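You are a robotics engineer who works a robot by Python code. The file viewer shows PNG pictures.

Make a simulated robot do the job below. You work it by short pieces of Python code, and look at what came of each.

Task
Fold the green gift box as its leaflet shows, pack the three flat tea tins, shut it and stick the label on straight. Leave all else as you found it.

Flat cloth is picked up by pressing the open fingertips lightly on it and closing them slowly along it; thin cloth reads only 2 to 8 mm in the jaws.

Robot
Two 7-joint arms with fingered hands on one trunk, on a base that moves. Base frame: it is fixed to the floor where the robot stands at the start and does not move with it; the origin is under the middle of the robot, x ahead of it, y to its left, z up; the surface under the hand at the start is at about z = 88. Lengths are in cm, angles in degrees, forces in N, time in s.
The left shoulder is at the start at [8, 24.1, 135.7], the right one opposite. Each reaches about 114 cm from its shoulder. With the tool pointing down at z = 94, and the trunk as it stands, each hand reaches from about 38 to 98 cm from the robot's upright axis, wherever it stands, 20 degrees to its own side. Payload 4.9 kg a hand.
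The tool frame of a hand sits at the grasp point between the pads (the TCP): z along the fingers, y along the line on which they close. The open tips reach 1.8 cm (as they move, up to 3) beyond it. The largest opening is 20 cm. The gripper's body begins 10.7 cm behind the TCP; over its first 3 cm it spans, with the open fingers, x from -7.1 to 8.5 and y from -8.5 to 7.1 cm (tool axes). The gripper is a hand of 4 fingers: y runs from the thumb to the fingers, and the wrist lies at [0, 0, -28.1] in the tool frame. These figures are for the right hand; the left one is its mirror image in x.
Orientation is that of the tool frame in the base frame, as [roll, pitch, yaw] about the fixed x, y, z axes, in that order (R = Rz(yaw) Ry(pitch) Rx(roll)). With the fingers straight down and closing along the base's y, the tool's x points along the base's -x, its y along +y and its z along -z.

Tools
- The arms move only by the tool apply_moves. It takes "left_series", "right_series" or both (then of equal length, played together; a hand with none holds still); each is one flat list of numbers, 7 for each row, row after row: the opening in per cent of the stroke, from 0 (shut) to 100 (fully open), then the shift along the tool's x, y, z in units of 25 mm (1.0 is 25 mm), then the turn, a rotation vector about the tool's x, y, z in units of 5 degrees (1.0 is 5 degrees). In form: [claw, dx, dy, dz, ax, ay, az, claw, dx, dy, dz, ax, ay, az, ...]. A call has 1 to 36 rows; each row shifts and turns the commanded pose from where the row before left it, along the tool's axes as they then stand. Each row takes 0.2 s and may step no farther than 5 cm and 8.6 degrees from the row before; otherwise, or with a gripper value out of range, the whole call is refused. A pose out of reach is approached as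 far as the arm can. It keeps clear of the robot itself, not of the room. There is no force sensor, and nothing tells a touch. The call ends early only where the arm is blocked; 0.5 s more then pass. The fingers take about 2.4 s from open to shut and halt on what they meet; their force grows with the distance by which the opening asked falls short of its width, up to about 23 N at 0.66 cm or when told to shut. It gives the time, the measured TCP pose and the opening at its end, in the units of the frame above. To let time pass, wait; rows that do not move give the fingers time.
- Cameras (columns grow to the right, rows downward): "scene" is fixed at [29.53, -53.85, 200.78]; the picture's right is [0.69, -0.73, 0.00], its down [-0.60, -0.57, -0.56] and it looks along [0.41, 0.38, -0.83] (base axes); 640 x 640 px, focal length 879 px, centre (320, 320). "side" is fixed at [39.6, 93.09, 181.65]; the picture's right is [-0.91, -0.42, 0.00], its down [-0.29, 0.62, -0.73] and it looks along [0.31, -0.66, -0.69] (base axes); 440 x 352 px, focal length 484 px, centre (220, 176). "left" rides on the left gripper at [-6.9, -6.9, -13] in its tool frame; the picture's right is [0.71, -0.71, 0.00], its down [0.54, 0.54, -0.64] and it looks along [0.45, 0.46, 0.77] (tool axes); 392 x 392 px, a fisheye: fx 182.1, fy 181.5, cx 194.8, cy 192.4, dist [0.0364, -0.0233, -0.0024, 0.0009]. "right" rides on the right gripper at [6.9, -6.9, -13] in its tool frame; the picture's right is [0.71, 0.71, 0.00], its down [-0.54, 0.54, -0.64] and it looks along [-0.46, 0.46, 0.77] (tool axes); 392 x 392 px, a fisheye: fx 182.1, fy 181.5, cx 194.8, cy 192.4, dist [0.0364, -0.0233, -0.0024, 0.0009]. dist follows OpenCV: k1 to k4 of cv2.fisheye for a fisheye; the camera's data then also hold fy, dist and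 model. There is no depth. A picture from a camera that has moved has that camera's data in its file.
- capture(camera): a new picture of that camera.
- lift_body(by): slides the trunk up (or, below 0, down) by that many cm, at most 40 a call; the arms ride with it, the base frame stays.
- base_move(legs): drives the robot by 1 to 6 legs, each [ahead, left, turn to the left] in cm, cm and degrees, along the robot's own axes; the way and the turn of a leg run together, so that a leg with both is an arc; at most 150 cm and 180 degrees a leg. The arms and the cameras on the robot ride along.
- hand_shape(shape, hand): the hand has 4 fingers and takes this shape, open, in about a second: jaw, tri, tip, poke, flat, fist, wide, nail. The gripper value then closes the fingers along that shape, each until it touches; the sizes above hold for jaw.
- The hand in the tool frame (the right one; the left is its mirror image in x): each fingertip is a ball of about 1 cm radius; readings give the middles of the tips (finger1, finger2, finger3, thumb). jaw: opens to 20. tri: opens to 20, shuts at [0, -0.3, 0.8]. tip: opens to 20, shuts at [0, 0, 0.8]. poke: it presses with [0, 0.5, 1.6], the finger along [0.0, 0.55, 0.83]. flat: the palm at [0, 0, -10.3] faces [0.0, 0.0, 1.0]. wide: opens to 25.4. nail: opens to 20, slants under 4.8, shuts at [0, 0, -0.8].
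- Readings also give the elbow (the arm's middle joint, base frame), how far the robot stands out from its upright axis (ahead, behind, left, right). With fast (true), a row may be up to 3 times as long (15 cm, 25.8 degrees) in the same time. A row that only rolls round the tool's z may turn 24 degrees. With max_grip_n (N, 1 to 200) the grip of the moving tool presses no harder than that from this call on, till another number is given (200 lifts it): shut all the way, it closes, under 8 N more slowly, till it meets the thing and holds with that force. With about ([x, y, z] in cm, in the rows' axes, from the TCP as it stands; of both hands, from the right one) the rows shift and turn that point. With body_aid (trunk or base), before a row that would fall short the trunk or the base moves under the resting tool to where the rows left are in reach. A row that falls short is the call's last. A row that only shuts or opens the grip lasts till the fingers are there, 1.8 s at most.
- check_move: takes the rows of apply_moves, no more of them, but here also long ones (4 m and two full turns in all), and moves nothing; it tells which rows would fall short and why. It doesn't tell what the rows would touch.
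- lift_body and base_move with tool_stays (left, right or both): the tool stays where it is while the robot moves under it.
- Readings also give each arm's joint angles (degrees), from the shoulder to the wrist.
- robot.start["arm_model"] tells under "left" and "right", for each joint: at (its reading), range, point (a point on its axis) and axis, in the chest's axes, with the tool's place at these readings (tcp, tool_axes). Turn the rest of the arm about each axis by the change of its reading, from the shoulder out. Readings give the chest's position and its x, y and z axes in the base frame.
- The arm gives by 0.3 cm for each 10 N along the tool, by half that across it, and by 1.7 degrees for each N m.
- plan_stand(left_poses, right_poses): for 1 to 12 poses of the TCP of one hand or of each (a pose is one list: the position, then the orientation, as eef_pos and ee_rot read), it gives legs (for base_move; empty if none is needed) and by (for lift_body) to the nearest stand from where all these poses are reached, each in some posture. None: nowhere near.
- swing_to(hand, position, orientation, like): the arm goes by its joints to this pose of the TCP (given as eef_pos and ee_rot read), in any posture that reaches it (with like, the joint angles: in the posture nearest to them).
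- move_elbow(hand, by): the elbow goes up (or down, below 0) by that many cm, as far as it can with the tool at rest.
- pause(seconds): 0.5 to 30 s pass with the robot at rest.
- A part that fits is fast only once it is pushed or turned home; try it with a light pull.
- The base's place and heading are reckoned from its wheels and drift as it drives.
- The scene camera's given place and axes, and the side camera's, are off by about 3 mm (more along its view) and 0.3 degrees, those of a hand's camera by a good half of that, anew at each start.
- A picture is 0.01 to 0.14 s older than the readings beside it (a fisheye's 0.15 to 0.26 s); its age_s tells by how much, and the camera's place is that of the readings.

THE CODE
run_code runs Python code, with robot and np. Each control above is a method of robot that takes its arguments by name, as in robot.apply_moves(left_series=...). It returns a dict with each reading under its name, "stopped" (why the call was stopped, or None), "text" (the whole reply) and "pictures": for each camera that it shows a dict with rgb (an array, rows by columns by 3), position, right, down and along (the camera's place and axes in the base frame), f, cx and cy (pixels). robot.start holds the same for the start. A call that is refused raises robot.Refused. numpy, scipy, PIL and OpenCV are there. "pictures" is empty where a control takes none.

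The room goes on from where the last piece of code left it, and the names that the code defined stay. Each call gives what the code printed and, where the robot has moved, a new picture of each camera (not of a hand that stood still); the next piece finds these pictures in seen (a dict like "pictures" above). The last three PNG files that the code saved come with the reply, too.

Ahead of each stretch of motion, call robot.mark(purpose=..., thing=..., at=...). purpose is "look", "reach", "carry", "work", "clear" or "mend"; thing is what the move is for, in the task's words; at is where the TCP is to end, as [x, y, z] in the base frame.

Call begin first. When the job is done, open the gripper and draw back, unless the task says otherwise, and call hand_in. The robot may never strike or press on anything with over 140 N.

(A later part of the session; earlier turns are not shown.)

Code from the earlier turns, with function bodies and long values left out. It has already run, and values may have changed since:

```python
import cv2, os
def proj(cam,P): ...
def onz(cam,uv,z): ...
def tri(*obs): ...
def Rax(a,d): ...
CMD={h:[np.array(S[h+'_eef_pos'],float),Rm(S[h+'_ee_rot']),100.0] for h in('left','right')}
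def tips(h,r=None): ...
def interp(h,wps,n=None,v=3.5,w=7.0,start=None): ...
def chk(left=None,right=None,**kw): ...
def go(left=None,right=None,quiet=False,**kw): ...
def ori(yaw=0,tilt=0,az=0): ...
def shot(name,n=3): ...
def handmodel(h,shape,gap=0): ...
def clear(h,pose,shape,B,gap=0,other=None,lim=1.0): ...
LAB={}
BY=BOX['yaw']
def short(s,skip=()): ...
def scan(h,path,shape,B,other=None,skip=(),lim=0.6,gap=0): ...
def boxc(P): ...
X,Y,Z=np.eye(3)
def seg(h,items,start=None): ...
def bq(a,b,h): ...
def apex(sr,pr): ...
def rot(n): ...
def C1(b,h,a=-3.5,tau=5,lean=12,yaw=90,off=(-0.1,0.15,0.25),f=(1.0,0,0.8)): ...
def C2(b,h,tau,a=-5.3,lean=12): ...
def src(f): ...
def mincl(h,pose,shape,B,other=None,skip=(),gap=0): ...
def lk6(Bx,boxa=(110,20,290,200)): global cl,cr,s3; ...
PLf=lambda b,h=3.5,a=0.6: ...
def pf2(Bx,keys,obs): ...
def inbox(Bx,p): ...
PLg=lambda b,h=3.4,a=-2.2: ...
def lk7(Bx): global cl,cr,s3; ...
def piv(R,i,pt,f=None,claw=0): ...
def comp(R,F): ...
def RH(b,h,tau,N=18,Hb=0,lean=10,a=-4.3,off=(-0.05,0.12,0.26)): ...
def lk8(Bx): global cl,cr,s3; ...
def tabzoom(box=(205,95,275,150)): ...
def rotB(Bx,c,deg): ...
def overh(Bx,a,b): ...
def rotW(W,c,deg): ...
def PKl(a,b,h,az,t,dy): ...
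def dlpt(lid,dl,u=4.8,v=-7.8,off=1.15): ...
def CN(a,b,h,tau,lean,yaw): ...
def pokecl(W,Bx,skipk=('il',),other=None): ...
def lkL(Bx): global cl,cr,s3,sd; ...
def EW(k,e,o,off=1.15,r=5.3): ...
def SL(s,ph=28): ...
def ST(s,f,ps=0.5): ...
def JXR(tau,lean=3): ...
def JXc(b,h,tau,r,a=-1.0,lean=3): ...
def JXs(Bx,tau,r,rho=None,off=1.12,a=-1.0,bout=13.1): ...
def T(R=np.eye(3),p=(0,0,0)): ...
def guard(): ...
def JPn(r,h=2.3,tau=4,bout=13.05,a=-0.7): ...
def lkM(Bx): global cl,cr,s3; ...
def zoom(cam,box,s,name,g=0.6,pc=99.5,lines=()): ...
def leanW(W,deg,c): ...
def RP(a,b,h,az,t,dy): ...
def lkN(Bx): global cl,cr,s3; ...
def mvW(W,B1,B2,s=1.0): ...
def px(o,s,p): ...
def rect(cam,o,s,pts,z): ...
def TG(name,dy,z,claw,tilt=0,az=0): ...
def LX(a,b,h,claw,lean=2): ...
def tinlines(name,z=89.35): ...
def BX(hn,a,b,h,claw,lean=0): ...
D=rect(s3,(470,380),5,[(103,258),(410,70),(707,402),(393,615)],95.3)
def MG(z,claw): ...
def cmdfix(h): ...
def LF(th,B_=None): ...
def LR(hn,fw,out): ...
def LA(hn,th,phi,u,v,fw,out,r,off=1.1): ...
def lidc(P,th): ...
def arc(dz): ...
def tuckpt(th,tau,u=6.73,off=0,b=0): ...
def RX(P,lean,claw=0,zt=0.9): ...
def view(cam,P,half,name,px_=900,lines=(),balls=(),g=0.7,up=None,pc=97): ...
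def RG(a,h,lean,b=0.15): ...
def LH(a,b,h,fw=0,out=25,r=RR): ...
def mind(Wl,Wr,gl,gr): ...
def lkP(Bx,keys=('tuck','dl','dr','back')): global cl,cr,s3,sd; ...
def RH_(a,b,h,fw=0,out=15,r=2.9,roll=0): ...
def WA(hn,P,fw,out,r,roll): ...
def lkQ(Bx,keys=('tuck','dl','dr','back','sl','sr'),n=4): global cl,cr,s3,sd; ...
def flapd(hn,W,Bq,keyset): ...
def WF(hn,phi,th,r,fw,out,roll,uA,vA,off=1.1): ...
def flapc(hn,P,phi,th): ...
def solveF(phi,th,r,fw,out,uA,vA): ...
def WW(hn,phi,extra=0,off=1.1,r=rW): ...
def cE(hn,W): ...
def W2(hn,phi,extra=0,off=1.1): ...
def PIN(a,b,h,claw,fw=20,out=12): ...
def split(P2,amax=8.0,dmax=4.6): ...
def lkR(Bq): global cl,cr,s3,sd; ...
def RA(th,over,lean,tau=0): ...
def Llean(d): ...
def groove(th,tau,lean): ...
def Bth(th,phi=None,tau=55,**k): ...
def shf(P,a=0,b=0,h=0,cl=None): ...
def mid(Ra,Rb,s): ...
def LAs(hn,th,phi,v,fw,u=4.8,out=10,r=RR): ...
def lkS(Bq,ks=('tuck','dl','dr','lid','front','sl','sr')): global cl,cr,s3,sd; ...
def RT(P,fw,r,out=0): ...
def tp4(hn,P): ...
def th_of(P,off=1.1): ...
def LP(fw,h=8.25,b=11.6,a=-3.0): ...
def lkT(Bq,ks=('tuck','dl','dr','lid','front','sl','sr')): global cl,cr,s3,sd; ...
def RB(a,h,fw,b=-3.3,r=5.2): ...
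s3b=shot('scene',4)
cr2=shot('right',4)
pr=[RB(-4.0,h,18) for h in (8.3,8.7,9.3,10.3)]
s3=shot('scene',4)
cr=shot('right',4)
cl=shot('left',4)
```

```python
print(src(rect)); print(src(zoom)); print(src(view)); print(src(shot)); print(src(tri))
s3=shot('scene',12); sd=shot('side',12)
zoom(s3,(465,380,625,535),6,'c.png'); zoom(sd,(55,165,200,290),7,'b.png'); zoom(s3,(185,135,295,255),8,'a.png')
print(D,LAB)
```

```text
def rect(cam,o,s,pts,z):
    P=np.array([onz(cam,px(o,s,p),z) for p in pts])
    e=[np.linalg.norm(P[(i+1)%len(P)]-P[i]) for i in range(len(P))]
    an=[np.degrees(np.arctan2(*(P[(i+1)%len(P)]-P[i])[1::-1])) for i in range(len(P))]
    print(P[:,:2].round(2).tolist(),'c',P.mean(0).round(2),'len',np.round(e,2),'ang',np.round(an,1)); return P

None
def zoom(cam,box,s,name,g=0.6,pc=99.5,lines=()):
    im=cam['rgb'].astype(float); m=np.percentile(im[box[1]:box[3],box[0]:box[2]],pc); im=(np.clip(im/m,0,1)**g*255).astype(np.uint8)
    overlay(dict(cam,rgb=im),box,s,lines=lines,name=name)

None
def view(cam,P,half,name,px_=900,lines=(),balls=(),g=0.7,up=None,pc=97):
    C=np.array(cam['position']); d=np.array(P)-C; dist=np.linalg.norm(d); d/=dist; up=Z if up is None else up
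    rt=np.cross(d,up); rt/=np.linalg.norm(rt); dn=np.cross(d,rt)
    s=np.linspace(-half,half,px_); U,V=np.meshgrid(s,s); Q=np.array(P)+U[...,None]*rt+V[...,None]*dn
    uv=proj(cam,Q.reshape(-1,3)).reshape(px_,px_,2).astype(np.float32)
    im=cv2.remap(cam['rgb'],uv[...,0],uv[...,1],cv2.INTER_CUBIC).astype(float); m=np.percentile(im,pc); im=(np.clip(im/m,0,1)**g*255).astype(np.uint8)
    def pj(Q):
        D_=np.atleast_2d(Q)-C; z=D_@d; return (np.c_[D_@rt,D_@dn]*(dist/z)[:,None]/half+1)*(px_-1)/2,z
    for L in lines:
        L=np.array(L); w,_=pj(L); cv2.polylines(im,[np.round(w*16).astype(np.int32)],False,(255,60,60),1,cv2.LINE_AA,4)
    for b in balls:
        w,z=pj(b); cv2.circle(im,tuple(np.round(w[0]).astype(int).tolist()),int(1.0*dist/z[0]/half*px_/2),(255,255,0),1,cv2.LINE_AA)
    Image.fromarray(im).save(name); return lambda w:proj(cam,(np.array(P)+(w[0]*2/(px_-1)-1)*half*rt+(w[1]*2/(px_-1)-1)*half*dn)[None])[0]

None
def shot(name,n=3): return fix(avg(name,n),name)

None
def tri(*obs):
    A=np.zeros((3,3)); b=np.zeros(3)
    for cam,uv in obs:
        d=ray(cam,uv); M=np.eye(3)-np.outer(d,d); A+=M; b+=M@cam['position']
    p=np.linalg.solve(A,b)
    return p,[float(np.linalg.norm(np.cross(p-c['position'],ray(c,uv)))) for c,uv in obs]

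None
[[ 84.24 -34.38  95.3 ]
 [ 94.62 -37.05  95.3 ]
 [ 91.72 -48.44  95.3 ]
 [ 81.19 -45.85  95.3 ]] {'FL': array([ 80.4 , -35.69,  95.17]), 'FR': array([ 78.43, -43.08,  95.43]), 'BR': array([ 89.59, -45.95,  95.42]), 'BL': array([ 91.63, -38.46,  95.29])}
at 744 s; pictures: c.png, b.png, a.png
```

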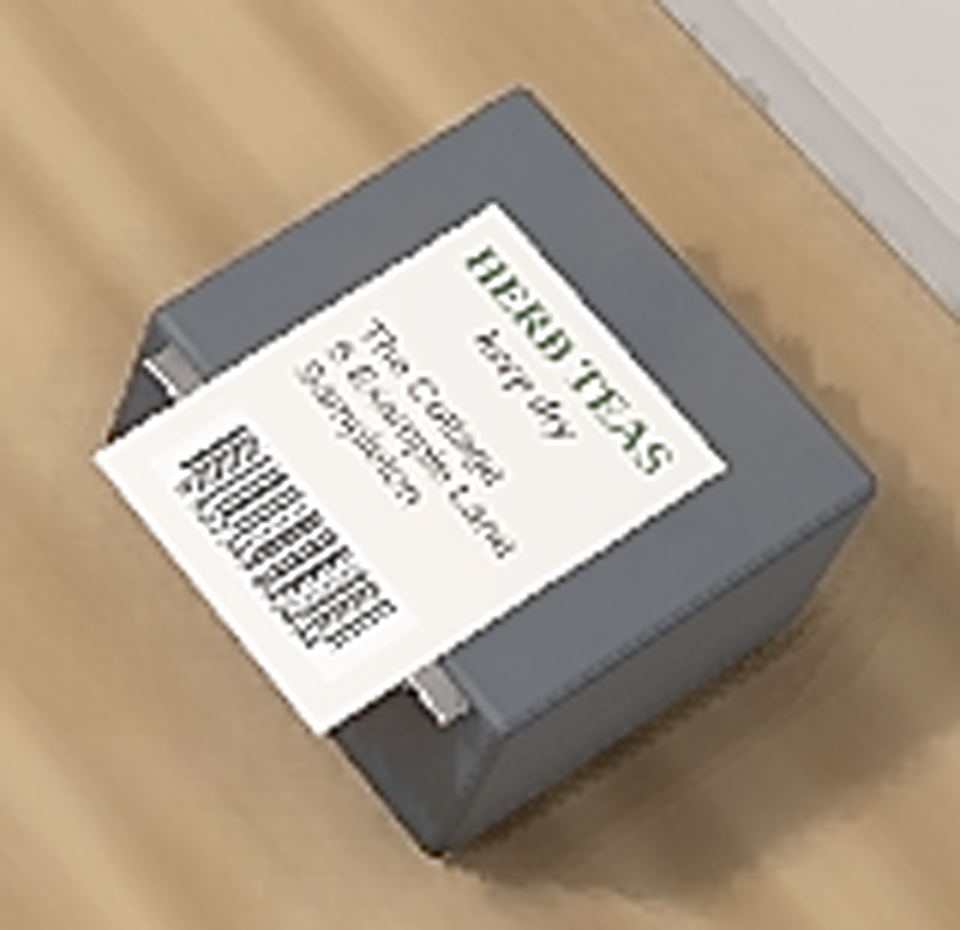

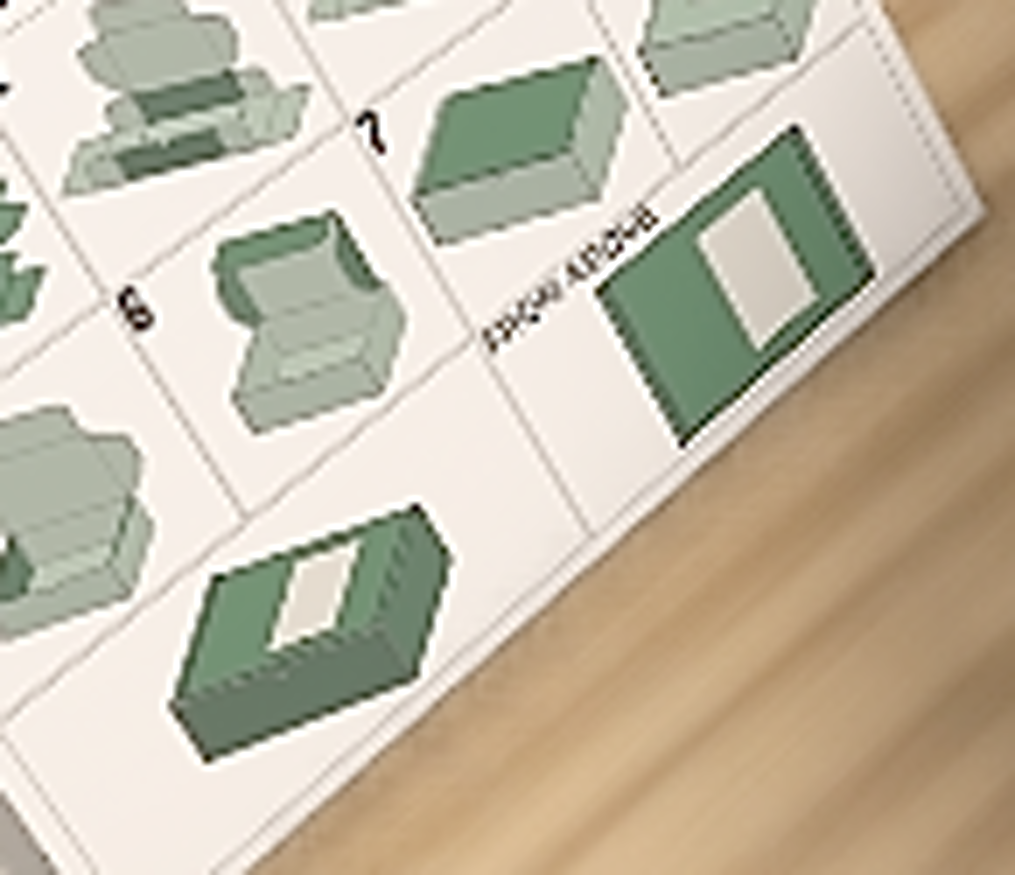

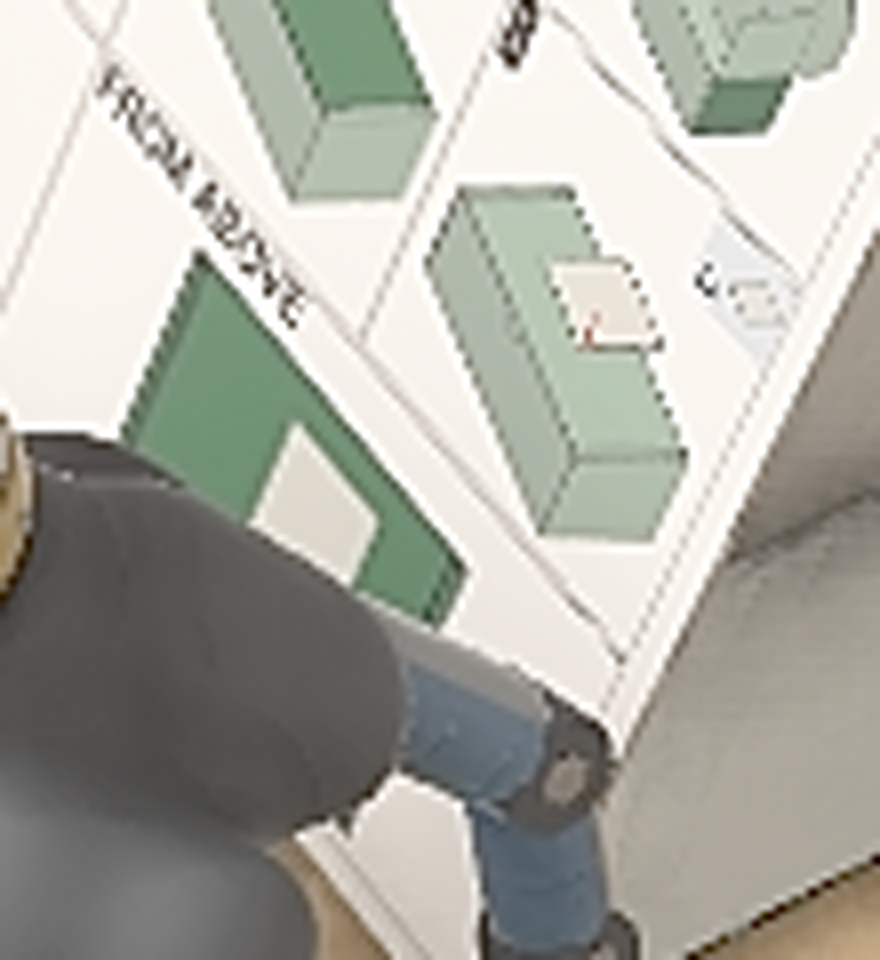

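```python
Hm=cv2.getPerspectiveTransform(np.float32([(596,290),(797,123),(877,273),(683,446)]),np.float32([(11.95,7.8),(-11.95,7.8),(-11.95,-7.8),(11.95,-7.8)]))
q=cv2.perspectiveTransform(np.float32([[(698,235),(758,187),(819,303),(759,352)]]),Hm)[0]; print(q.round(2),q.mean(0))
# left cam view of the plan
cl=shot('left',12)
zoom(cl,(315,85,392,160),11,'b.png')
o=(465,380)
for z in (95.3,):
    Pq=rect(s3,o,6,[(94,459),(324,737),(728,467),(495,201)],z)
    Dq=rect(s3,o,6,[(155,312),(503,733),(878,487),(520,85)],z)
ld=np.mean(Pq[2:],0)-np.mean(Pq[:2],0); ld/=np.linalg.norm(ld); lw=np.cross(Z,ld); F0=np.mean(Pq[:2],0)
print('label yaw',np.degrees(np.arctan2(ld[1],ld[0])),F0)
for nm,p in [('barL front',(143,362)),('barL back',(170,343)),('barR front',(447,724)),('barR back',(472,706)),('dispFL',(155,312)),('dispFR',(503,733))]:
    for z in (95.2,94.8):
        d=onz(s3,px(o,6,p),z)-F0; print(nm,z,round(d@ld,2),round(d@lw,2))
```

```text
[[ 1.47  5.74]
 [-5.67  5.58]
 [-5.53 -6.27]
 [ 1.71 -5.99]] [-2.   -0.23]
[[80.43, -35.63], [78.63, -43.1], [89.78, -45.84], [91.7, -38.35]] c [ 85.13 -40.73  95.3 ] len [ 7.68 11.48  7.74 11.6 ] ang [-103.5  -13.8   75.6  166.4]
[[84.21, -34.44], [81.3, -45.81], [91.62, -48.49], [94.57, -37.04]] c [ 87.93 -41.45  95.3 ] len [11.73 10.66 11.83 10.68] ang [-104.3  -14.6   75.6  165.9]
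label yaw -13.689470704264204 [ 79.53 -39.36  95.3 ]
barL front 95.2 2.42 5.11
barL front 94.8 2.6 5.23
barL back 95.2 3.22 5.14
barL back 94.8 3.41 5.26
barR front 95.2 2.43 -5.02
barR front 94.8 2.61 -4.94
barR back 95.2 3.15 -5.0
barR back 94.8 3.33 -4.92
dispFL 95.2 3.43 5.92
dispFL 94.8 3.62 6.04
dispFR 95.2 3.3 -5.83
dispFR 94.8 3.48 -5.75
at 744 s; pictures: b.png
```

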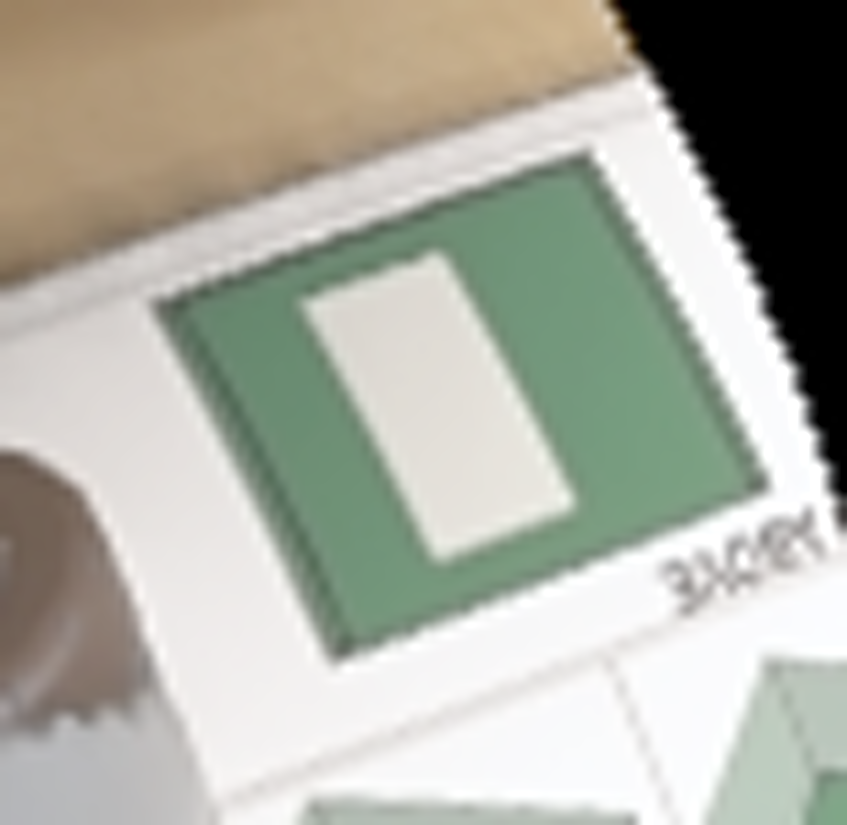

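```python
LY=-13.9; ld=np.array([np.cos(np.radians(LY)),np.sin(np.radians(LY)),0]); lw=np.cross(Z,ld); LF0=np.array([79.5,-39.37,95.3])
def RH(yaw,tilt,roll=0):
    """right hand pointing along yaw, tilted down; X config, camera on the right"""
    d=np.array([np.cos(np.radians(yaw)),np.sin(np.radians(yaw)),0]); w=np.cross(Z,d)
    return Rax(w,-(90-tilt))@ori(yaw+45+roll)
def HP(P,yaw,tilt,claw,roll=0):
    R=RH(yaw,tilt,roll); return [np.array(P)-R@np.array([0,0,0.8]),R,claw]
G=HP(LF0+1.2*ld,LY,5,22)
print(G[1].round(2),'cam',(G[0]+G[1]@np.array([6.9,-6.9,-13])).round(1))
print([p.round(1).tolist() for p in tp4('right',G)])
H_,N_=handmodel('right','jaw',0.82)
for hh,nn in zip(H_,N_):
    if nn.startswith('f1'): print(nn,hh.round(2))
Bs=Bth(90,90,90)
PRE=HP(LF0-3.5*ld+0.2*Z,LY,5,22)
c1=CMD['right']
wr=[[c1[0]+np.array([0.5,-3,6]),mid(c1[1],PRE[1],0.12),40],[np.array([63.5,-30,106]),mid(c1[1],PRE[1],0.55),30],[PRE[0]-3.5*ld+2.5*Z,mid(c1[1],PRE[1],0.93),22],PRE]
pr=interp('right',wr,v=3.5,w=7)
print(len(pr)); scan('right',pr,'jaw',Bs,gap=None,lim=1.5)
print(short(clear('right',G,'jaw',Bs,gap=4.4,lim=2.5),()))
for P in pr[::2]: print(P[0].round(1),'cam',(P[0]+P[1]@np.array([6.9,-6.9,-13])).round(1),'wrist',(P[0]+P[1]@np.array([0,0,-28.1])).round(1))
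PLC=HP(bq(-4.3,-2,11.2),BY,20,0)
full=pr+seg('right',[(G,3)],start=PRE)
full+=interp('right',[shf(HP(LF0-8*ld,LY,5,0),0,0,5),shf(PLC,0,-4,4),PLC],start=G)
S=split({'right':full})['right']; print(len(S)); r=chk(right=S[:36])
```

```text
[[-0.23  0.11  0.97]
 [-0.67  0.7  -0.24]
 [-0.7  -0.7  -0.09]] cam [ 65.  -45.8  96.5]
[[79.9, -41.8, 93.0], [81.0, -37.4, 93.0], [81.4, -37.5, 97.6], [80.3, -41.9, 97.6]]
f1 [ 5.37  0.   -9.85  1.2 ]
f1 [ 5.23  0.   -9.01  1.2 ]
f1 [ 5.1   0.   -8.16  1.2 ]
f1 [ 4.97  0.   -7.31  1.2 ]
f1 [ 4.83  0.   -6.47  1.2 ]
f1 [ 4.7   0.   -5.62  1.2 ]
f1 [ 4.57  0.   -4.77  1.2 ]
f1 [ 4.05  0.   -4.14  1.2 ]
f1 [ 3.54  0.   -3.5   1.2 ]
f1 [ 3.03  0.   -2.87  1.2 ]
f1 [ 2.52  0.   -2.23  1.2 ]
f1 [ 2.01  0.   -1.6   1.2 ]
f1_tip [ 1.81  0.   -0.8   1.05]
f1_tip [1.61 0.   0.   1.05]
f1_tip [1.41 0.   0.8  1.05]
19
18 [ 75.3 -38.3  95.6] body/table:1.3
f1/table:2.4 f2/table:2.4 body/table:1.1 f1/dispenser:1.1 f1_tip/dispenser:0.9 f2/dispenser:1.1 f2_tip/dispenser:0.8 f3/dispenser:1.2 f3_tip/dispenser:1.0 th/dispenser:1.3 th_tip/dispenser:1.0
[ 57.4 -17.1  99.7] cam [ 43.9 -16.8 108.7] wrist [ 48.2 -16.2 126.2]
[ 57.9 -19.7 104.1] cam [ 43.8 -19.4 112.1] wrist [ 46.6 -16.  129.6]
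[ 58.9 -22.5 105. ] cam [ 44.1 -22.5 111.8] wrist [ 45.  -16.2 128.6]
[ 60.4 -25.4 105.6] cam [ 45.2 -25.9 111.2] wrist [ 44.  -17.  126.8]
[ 62.2 -28.2 105.9] cam [ 46.6 -29.4 110.4] wrist [ 43.3 -18.5 124.3]
[ 64.1 -30.8 105.9] cam [ 48.4 -32.9 109.3] wrist [ 42.8 -20.4 121. ]
[ 66.2 -33.4 104.2] cam [ 50.5 -36.5 106.7] wrist [ 42.8 -23.  115.8]
[ 68.8 -35.7 101.2] cam [ 53.2 -40.  103. ] wrist [ 43.6 -26.2 109.3]
[ 71.9 -37.5  98.1] cam [ 56.7 -43.1  99.4] wrist [ 45.4 -29.5 102.6]
[ 75.3 -38.3  95.6] cam [ 60.4 -44.7  96.7] wrist [ 48.2 -31.6  98. ]
36
every row is in reach
right fingertips at the last pose, as now bent (base frame): [[59.5, -18.9, 95.8], [59.7, -11.5, 95.8], [62.2, -11.7, 102.7], [62.0, -18.9, 102.7]]
at 744 s; pictures: scene, side
```

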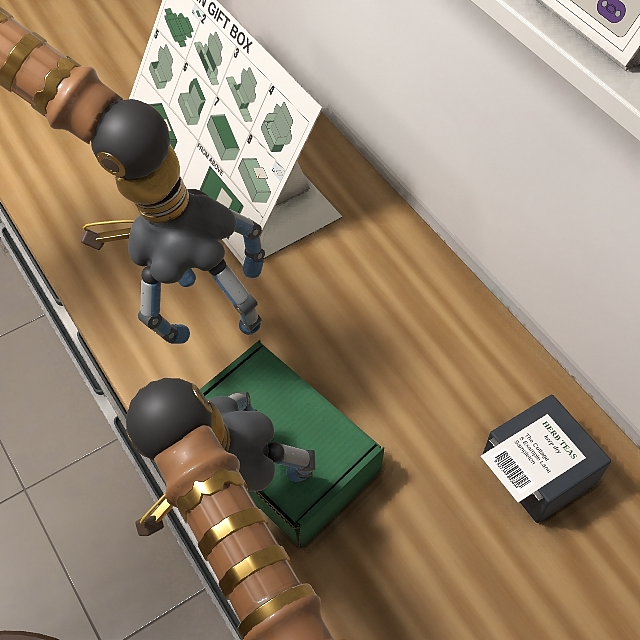

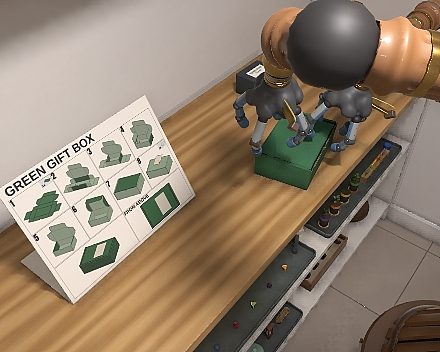

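```python
PRE=HP(LF0-2.5*ld+0.1*Z,LY,6,22)
wr=[[c1[0]+np.array([0.5,-3,6]),mid(c1[1],PRE[1],0.14),40],[np.array([63.5,-30,105.5]),mid(c1[1],PRE[1],0.58),30],[PRE[0]-4*ld+2.5*Z,mid(c1[1],PRE[1],0.94),22],PRE]
pr=interp('right',wr,v=3.5,w=7)
scan('right',pr,'jaw',Bs,gap=None,lim=1.2)
pr=split({'right':pr})['right']; r=chk(right=pr)
def lkL():
    global s3,sd,cr
    s3=shot('scene',6); sd=shot('side',6); cr=shot('right',6)
    print([[round(float(x),2) for x in ((p-LF0)@ld,(p-LF0)@lw,p[2])] for p in tips('right')])
    zoom(s3,(420,380,625,560),5,'c.png'); zoom(cr,(90,70,300,270),5,'a.png',lines=[np.array([LF0+3.85*lw,LF0-3.85*lw,LF0-3.85*lw+11.55*ld,LF0+3.85*lw+11.55*ld,LF0+3.85*lw])])
if 'every row' in r['text']:
    robot.mark(purpose='reach',thing='label on the dispenser',at=G[0].round(1).tolist())
    go(right=pr)
    lkL()
```

```text
every row is in reach
right fingertips at the last pose, as now bent (base frame): [[75.8, -42.3, 91.7], [77.6, -35.1, 91.7], [78.3, -35.4, 98.9], [76.6, -42.4, 98.9]]
t 748.0 stopped None
right jaw p [ 76.16 -38.71  95.48] err [-0.14 -0.13 -0.  ] rerr [0.14 0.06 0.07] gap 4.35 q [59.9, 68.6, -136.8, 99.2, -40.8, -74.9, -7.4] elb [30.64, -57.87, 125.63]
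   tips tool [[3.13, -0.02, 0.78], [0.13, 3.13, 0.86], [-3.08, 0.04, 0.85], [-0.07, -3.17, 0.81]]
   tips base [[76.16, -41.0, 93.21], [77.26, -36.79, 93.1], [77.73, -36.83, 97.53], [76.65, -41.09, 97.67]]
[[-2.86, -2.38, 93.21], [-2.79, 1.97, 93.1], [-2.33, 2.04, 97.53], [-2.35, -2.36, 97.67]]
at 748 s; pictures: scene, right, side, c.png, a.png
```

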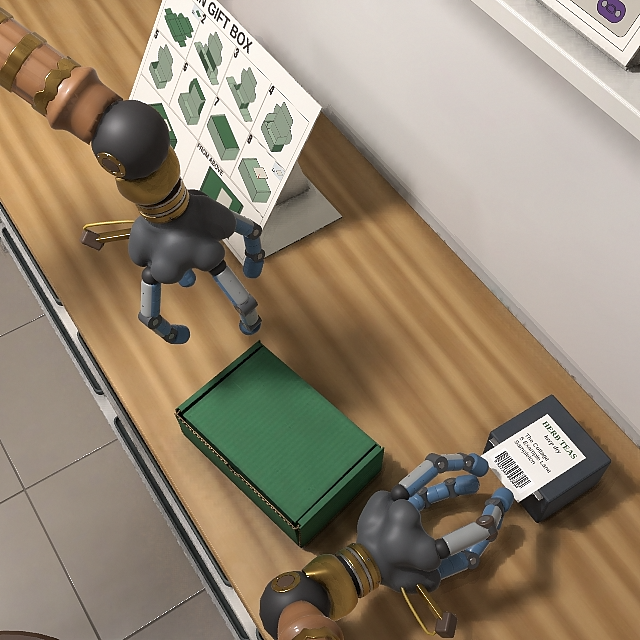

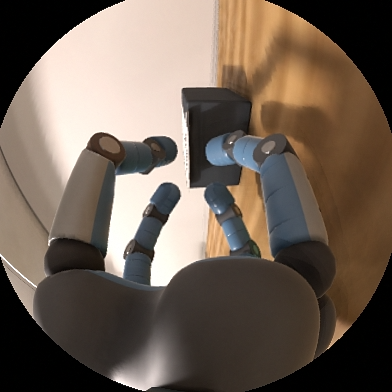

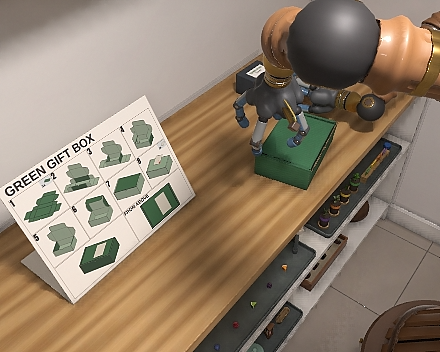

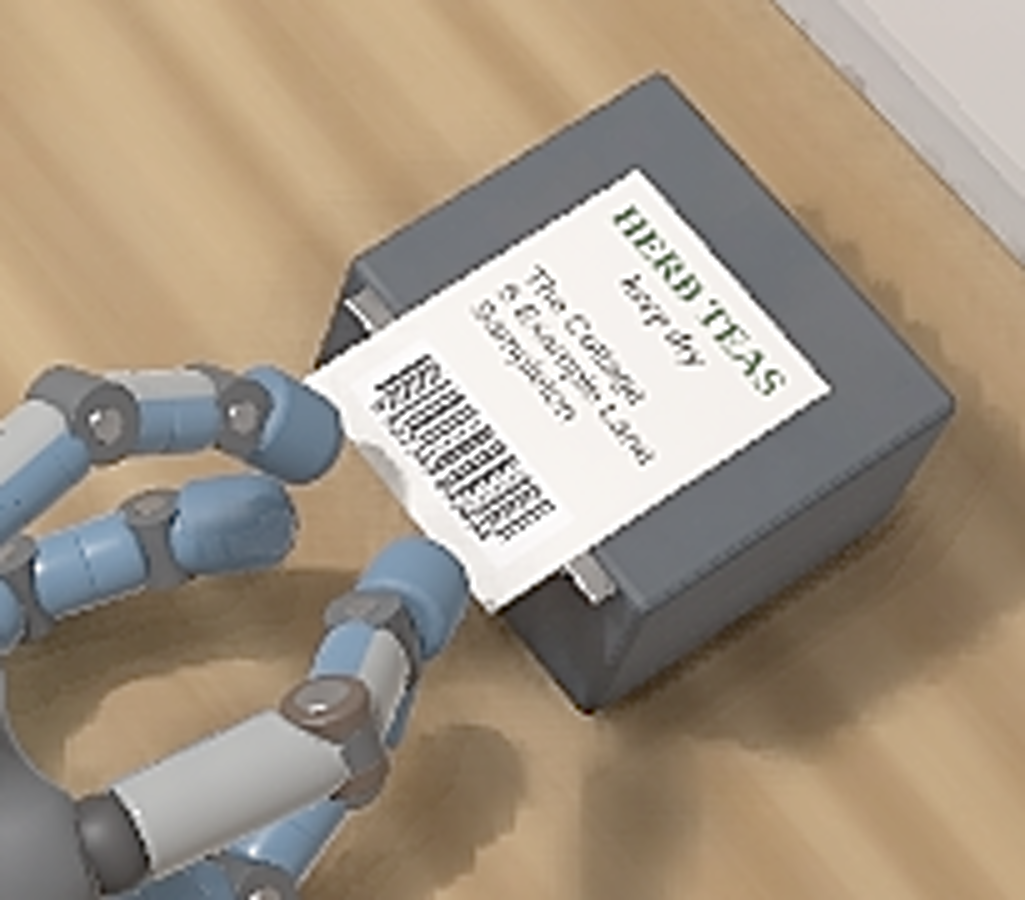

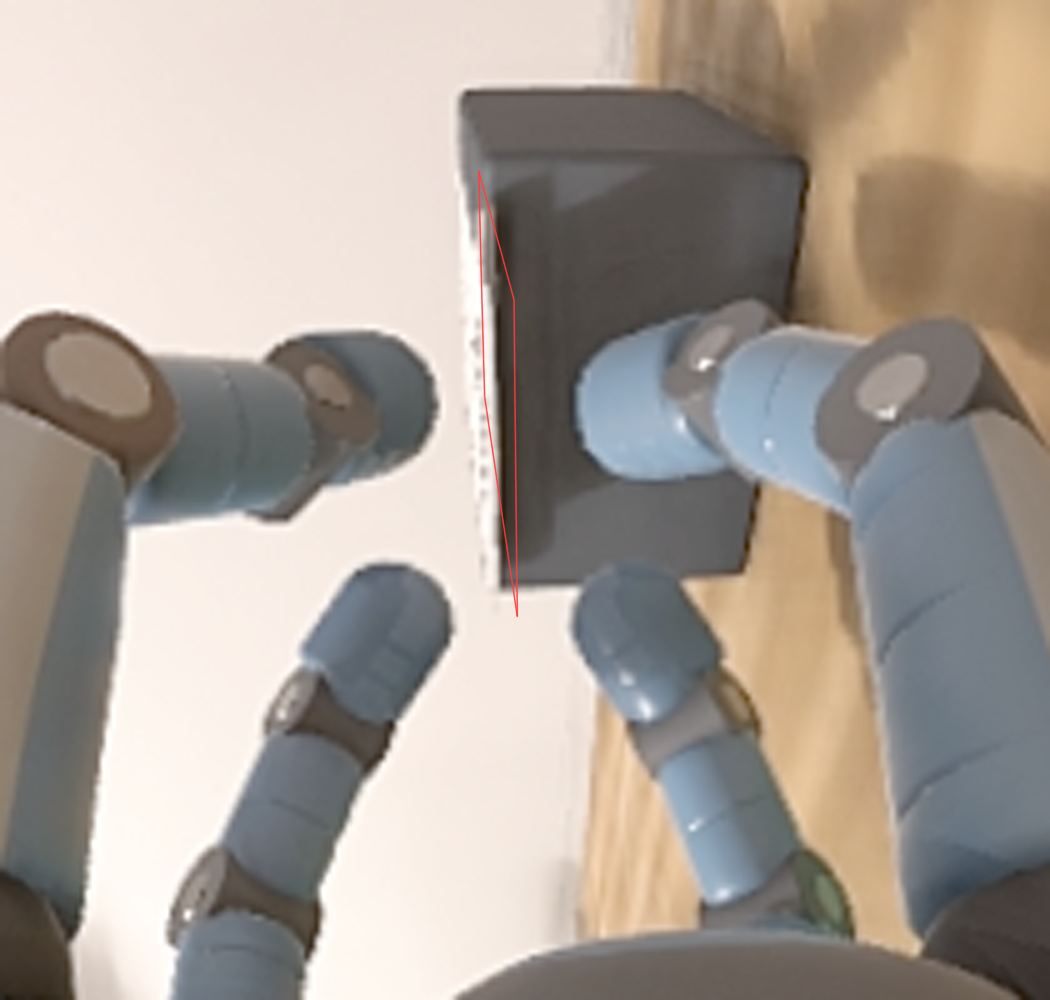

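```python
s3=shot('scene',12); cr=shot('right',12); cl=shot('left',8); sd=shot('side',8)
zoom(cr,(170,85,225,200),9,'a.png',g=0.8)
zoom(s3,(165,330,395,555),4.4,'c.png',pc=92)
```

```text
at 748 s; pictures: a.png, c.png
```

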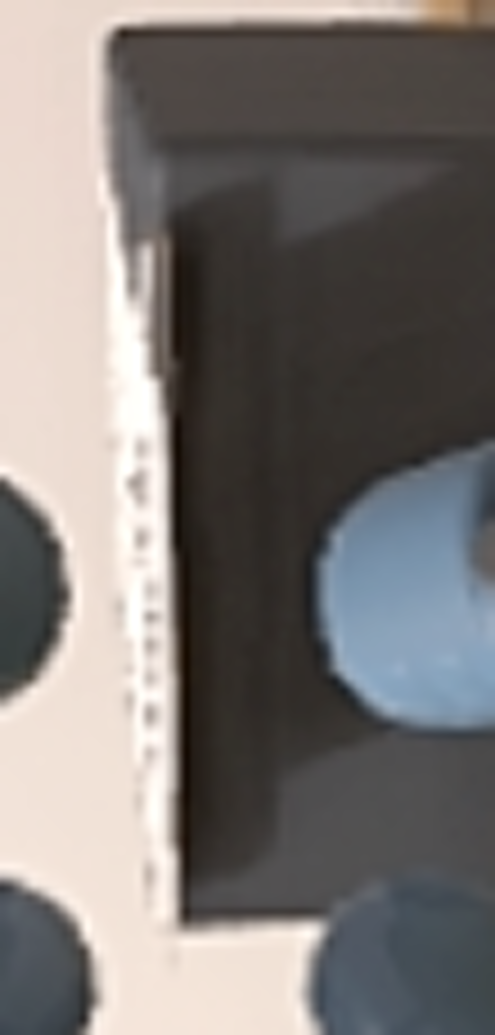

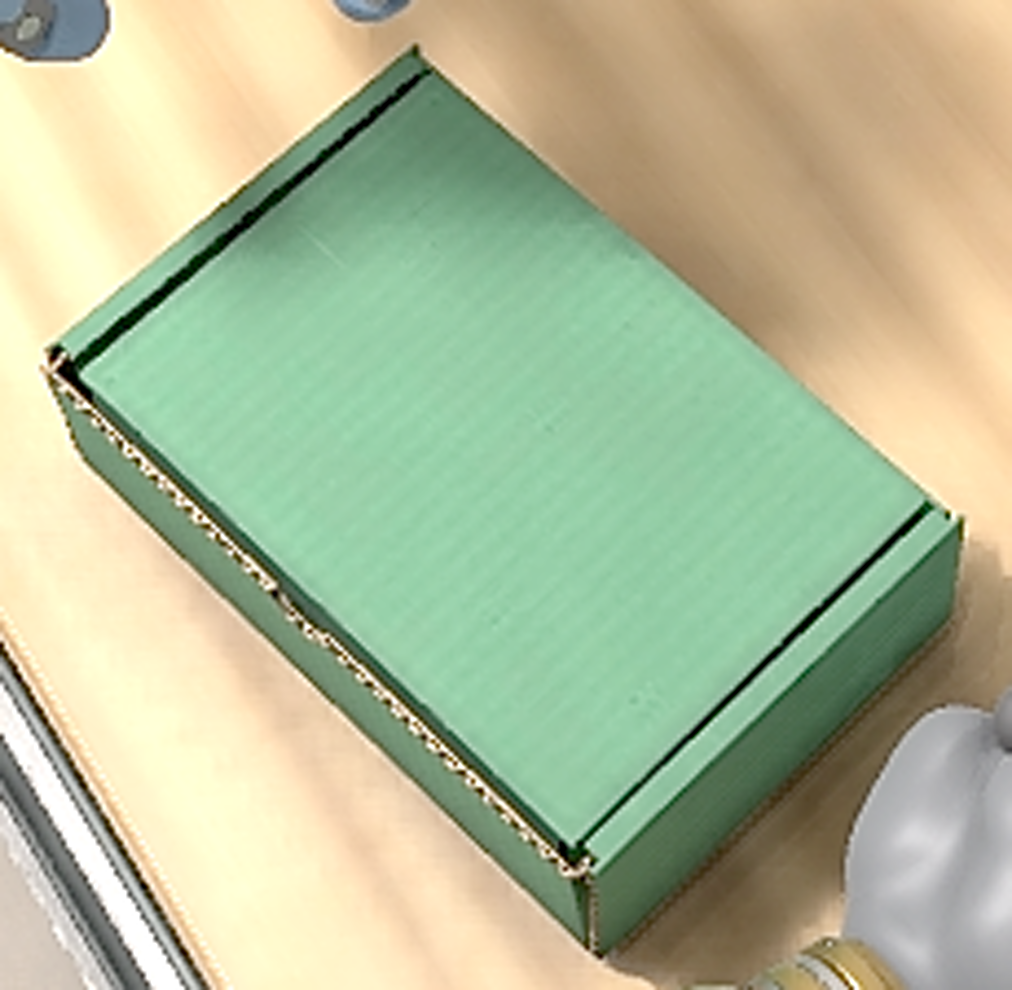

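```python
for nm,a,b in [('FR',(324,737),(172,405)),('FL',(94,459),(178,965))]:
    p,e=tri((s3,px((465,380),6,a)),(cr,px((170,85),9,b))); print(nm,p.round(2),np.round(e,2),round((p-LF0)@ld,2),round((p-LF0)@lw,2))
t4=tips('right')
print('tips in zoom5',[((proj(cr,p)+0.5-np.array([90,70]))*5).round(0).tolist() for p in t4])
print('tips in scene zoom5',[((proj(s3,p)+0.5-np.array([420,380]))*5).round(0).tolist() for p in t4])
o=(165,330)
LIDQ=rect(s3,o,4.4,[(80,374),(569,846),(924,503),(432,71)],95.45)
print([boxc(p).round(2).tolist() for p in LIDQ])
OUT=rect(s3,o,4.4,[(48,355),(597,873),(963,518),(416,46)],95.6)
print([boxc(p).round(2).tolist() for p in OUT])
```

```text
FR [ 78.47 -43.13  95.64] [0. 0.] -0.1 -3.89
FL [ 80.27 -35.78  95.71] [0.08 0.08] -0.12 3.67
tips in zoom5 [[652.0, 435.0], [639.0, 626.0], [416.0, 629.0], [389.0, 436.0]]
tips in scene zoom5 [[356.0, 659.0], [252.0, 526.0], [290.0, 445.0], [401.0, 580.0]]
[[57.77, -2.75], [57.18, -24.14], [72.19, -24.42], [72.87, -2.8]] c [ 65.   -13.53  95.45] len [21.39 15.01 21.63 15.1 ] ang [-91.6  -1.1  88.2 179.8]
[[-7.57, 10.41, 7.35], [-7.78, -10.98, 7.35], [7.24, -11.0, 7.35], [7.54, 10.63, 7.35]]
[[57.49, -1.63], [57.11, -25.31], [72.56, -25.64], [73.13, -1.82]] c [ 65.07 -13.6   95.6 ] len [23.69 15.45 23.82 15.64] ang [-90.9  -1.2  88.6 179.3]
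[[-7.86, 11.54, 7.5], [-7.83, -12.15, 7.5], [7.62, -12.2, 7.5], [7.78, 11.61, 7.5]]
at 748 s; pictures: none, as the robot has not moved
```

```python
LF0=LF0-0.11*ld-0.11*lw; LF0[2]=95.66
Gp=LF0+1.4*ld+0.12*lw
pr=[HP(Gp-2.6*ld-0.1*Z,LY,6,20),HP(Gp-1.3*ld,LY,6,18),HP(Gp-0.35*ld,LY,6,16),HP(Gp,LY,6,15),HP(Gp,LY,6,15)]
r=chk(right=pr)
if 'every row' in r['text']:
    robot.mark(purpose='reach',thing='label on the dispenser',at=pr[-1][0].round(1).tolist())
    go(right=pr,max_grip_n=8)
    lkL()
```

```text
every row is in reach
right fingertips at the last pose, as now bent (base frame): [[80.0, -41.7, 93.4], [81.1, -37.5, 93.4], [81.5, -37.6, 97.8], [80.4, -41.9, 97.9]]
t 749.3 stopped None
right jaw p [ 79.98 -39.56  95.55] err [-0.   -0.08 -0.19] rerr [ 0.33 -0.01  0.07] gap 2.98 q [61.1, 65.5, -130.7, 94.8, -41.9, -67.9, -10.5] elb [29.64, -57.26, 123.91]
   tips tool [[2.53, 0.02, 0.79], [-0.05, 2.39, 0.82], [-2.36, -0.03, 0.73], [0.01, -2.5, 0.77]]
   tips base [[80.14, -41.42, 93.66], [81.02, -38.03, 93.83], [81.25, -38.19, 97.16], [80.48, -41.52, 97.21]]
[[1.22, -1.72, 93.66], [1.26, 1.78, 93.83], [1.52, 1.68, 97.16], [1.58, -1.74, 97.21]]
at 749 s; pictures: scene, right, side, c.png, a.png
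```

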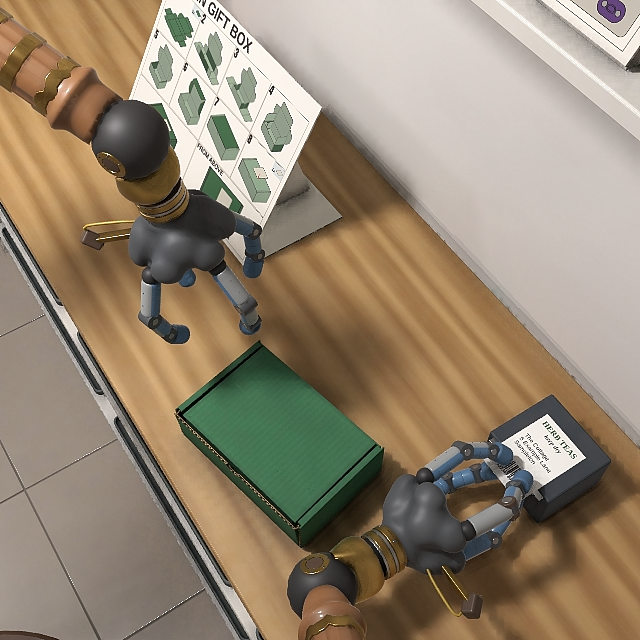

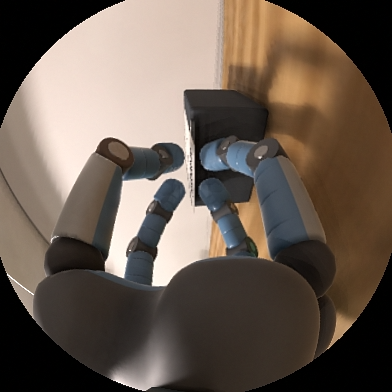

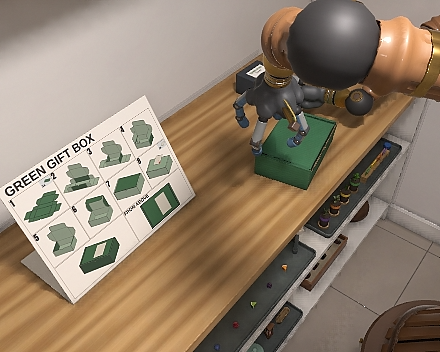

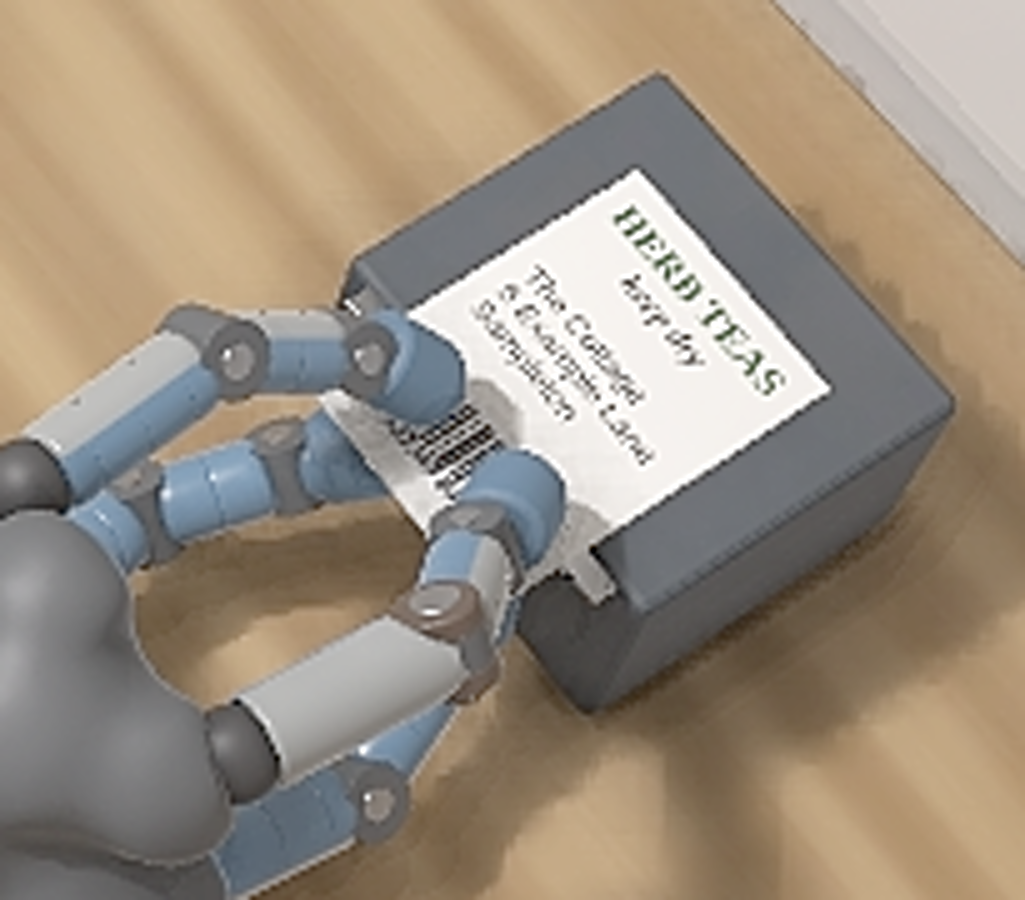

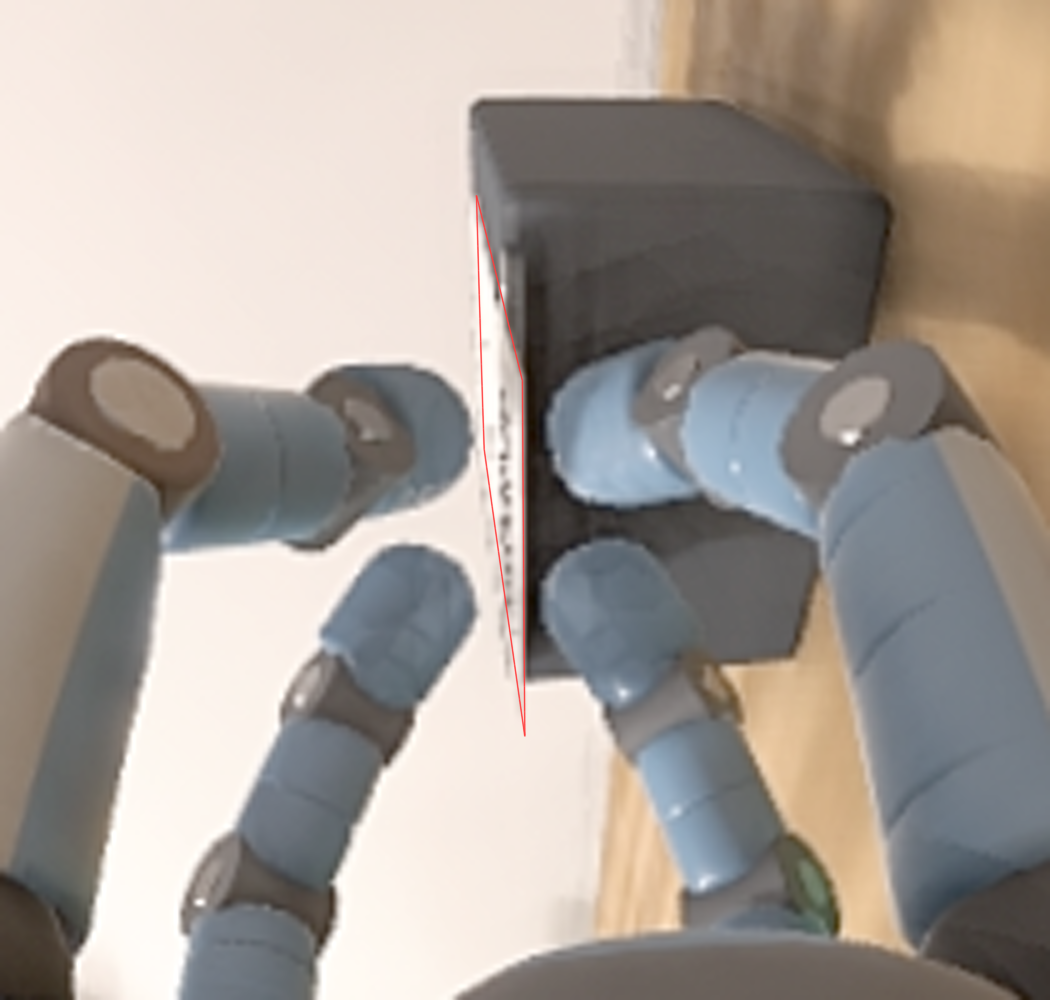

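```python
Gp2=Gp-0.1*Z
pr=[HP(Gp2,LY,6,10),HP(Gp2,LY,6,0),HP(Gp2,LY,6,0),HP(Gp2,LY,6,0),HP(Gp2,LY,6,0)]
robot.mark(purpose='work',thing='label on the dispenser',at=pr[-1][0].round(1).tolist())
go(right=pr,max_grip_n=8)
lkL()
```

```text
t 751.6 stopped None
right jaw p [ 80.   -39.62  95.59] err [ 0.02 -0.14 -0.05] rerr [ 0.31 -0.08  0.1 ] gap 0.36 q [61.0, 65.4, -130.6, 94.5, -42.0, -67.9, -10.5] elb [29.83, -57.1, 123.6]
   tips tool [[1.1, 0.03, 0.76], [0.05, 1.13, 0.78], [-1.19, 0.06, 0.88], [0.03, -1.1, 0.74]]
   tips base [[80.47, -40.51, 94.71], [80.85, -39.04, 94.68], [81.14, -38.99, 96.3], [80.6, -40.59, 96.26]]
[[1.33, -0.76, 94.71], [1.34, 0.76, 94.68], [1.61, 0.87, 96.3], [1.47, -0.81, 96.26]]
at 752 s; pictures: scene, right, side, c.png, a.png
```

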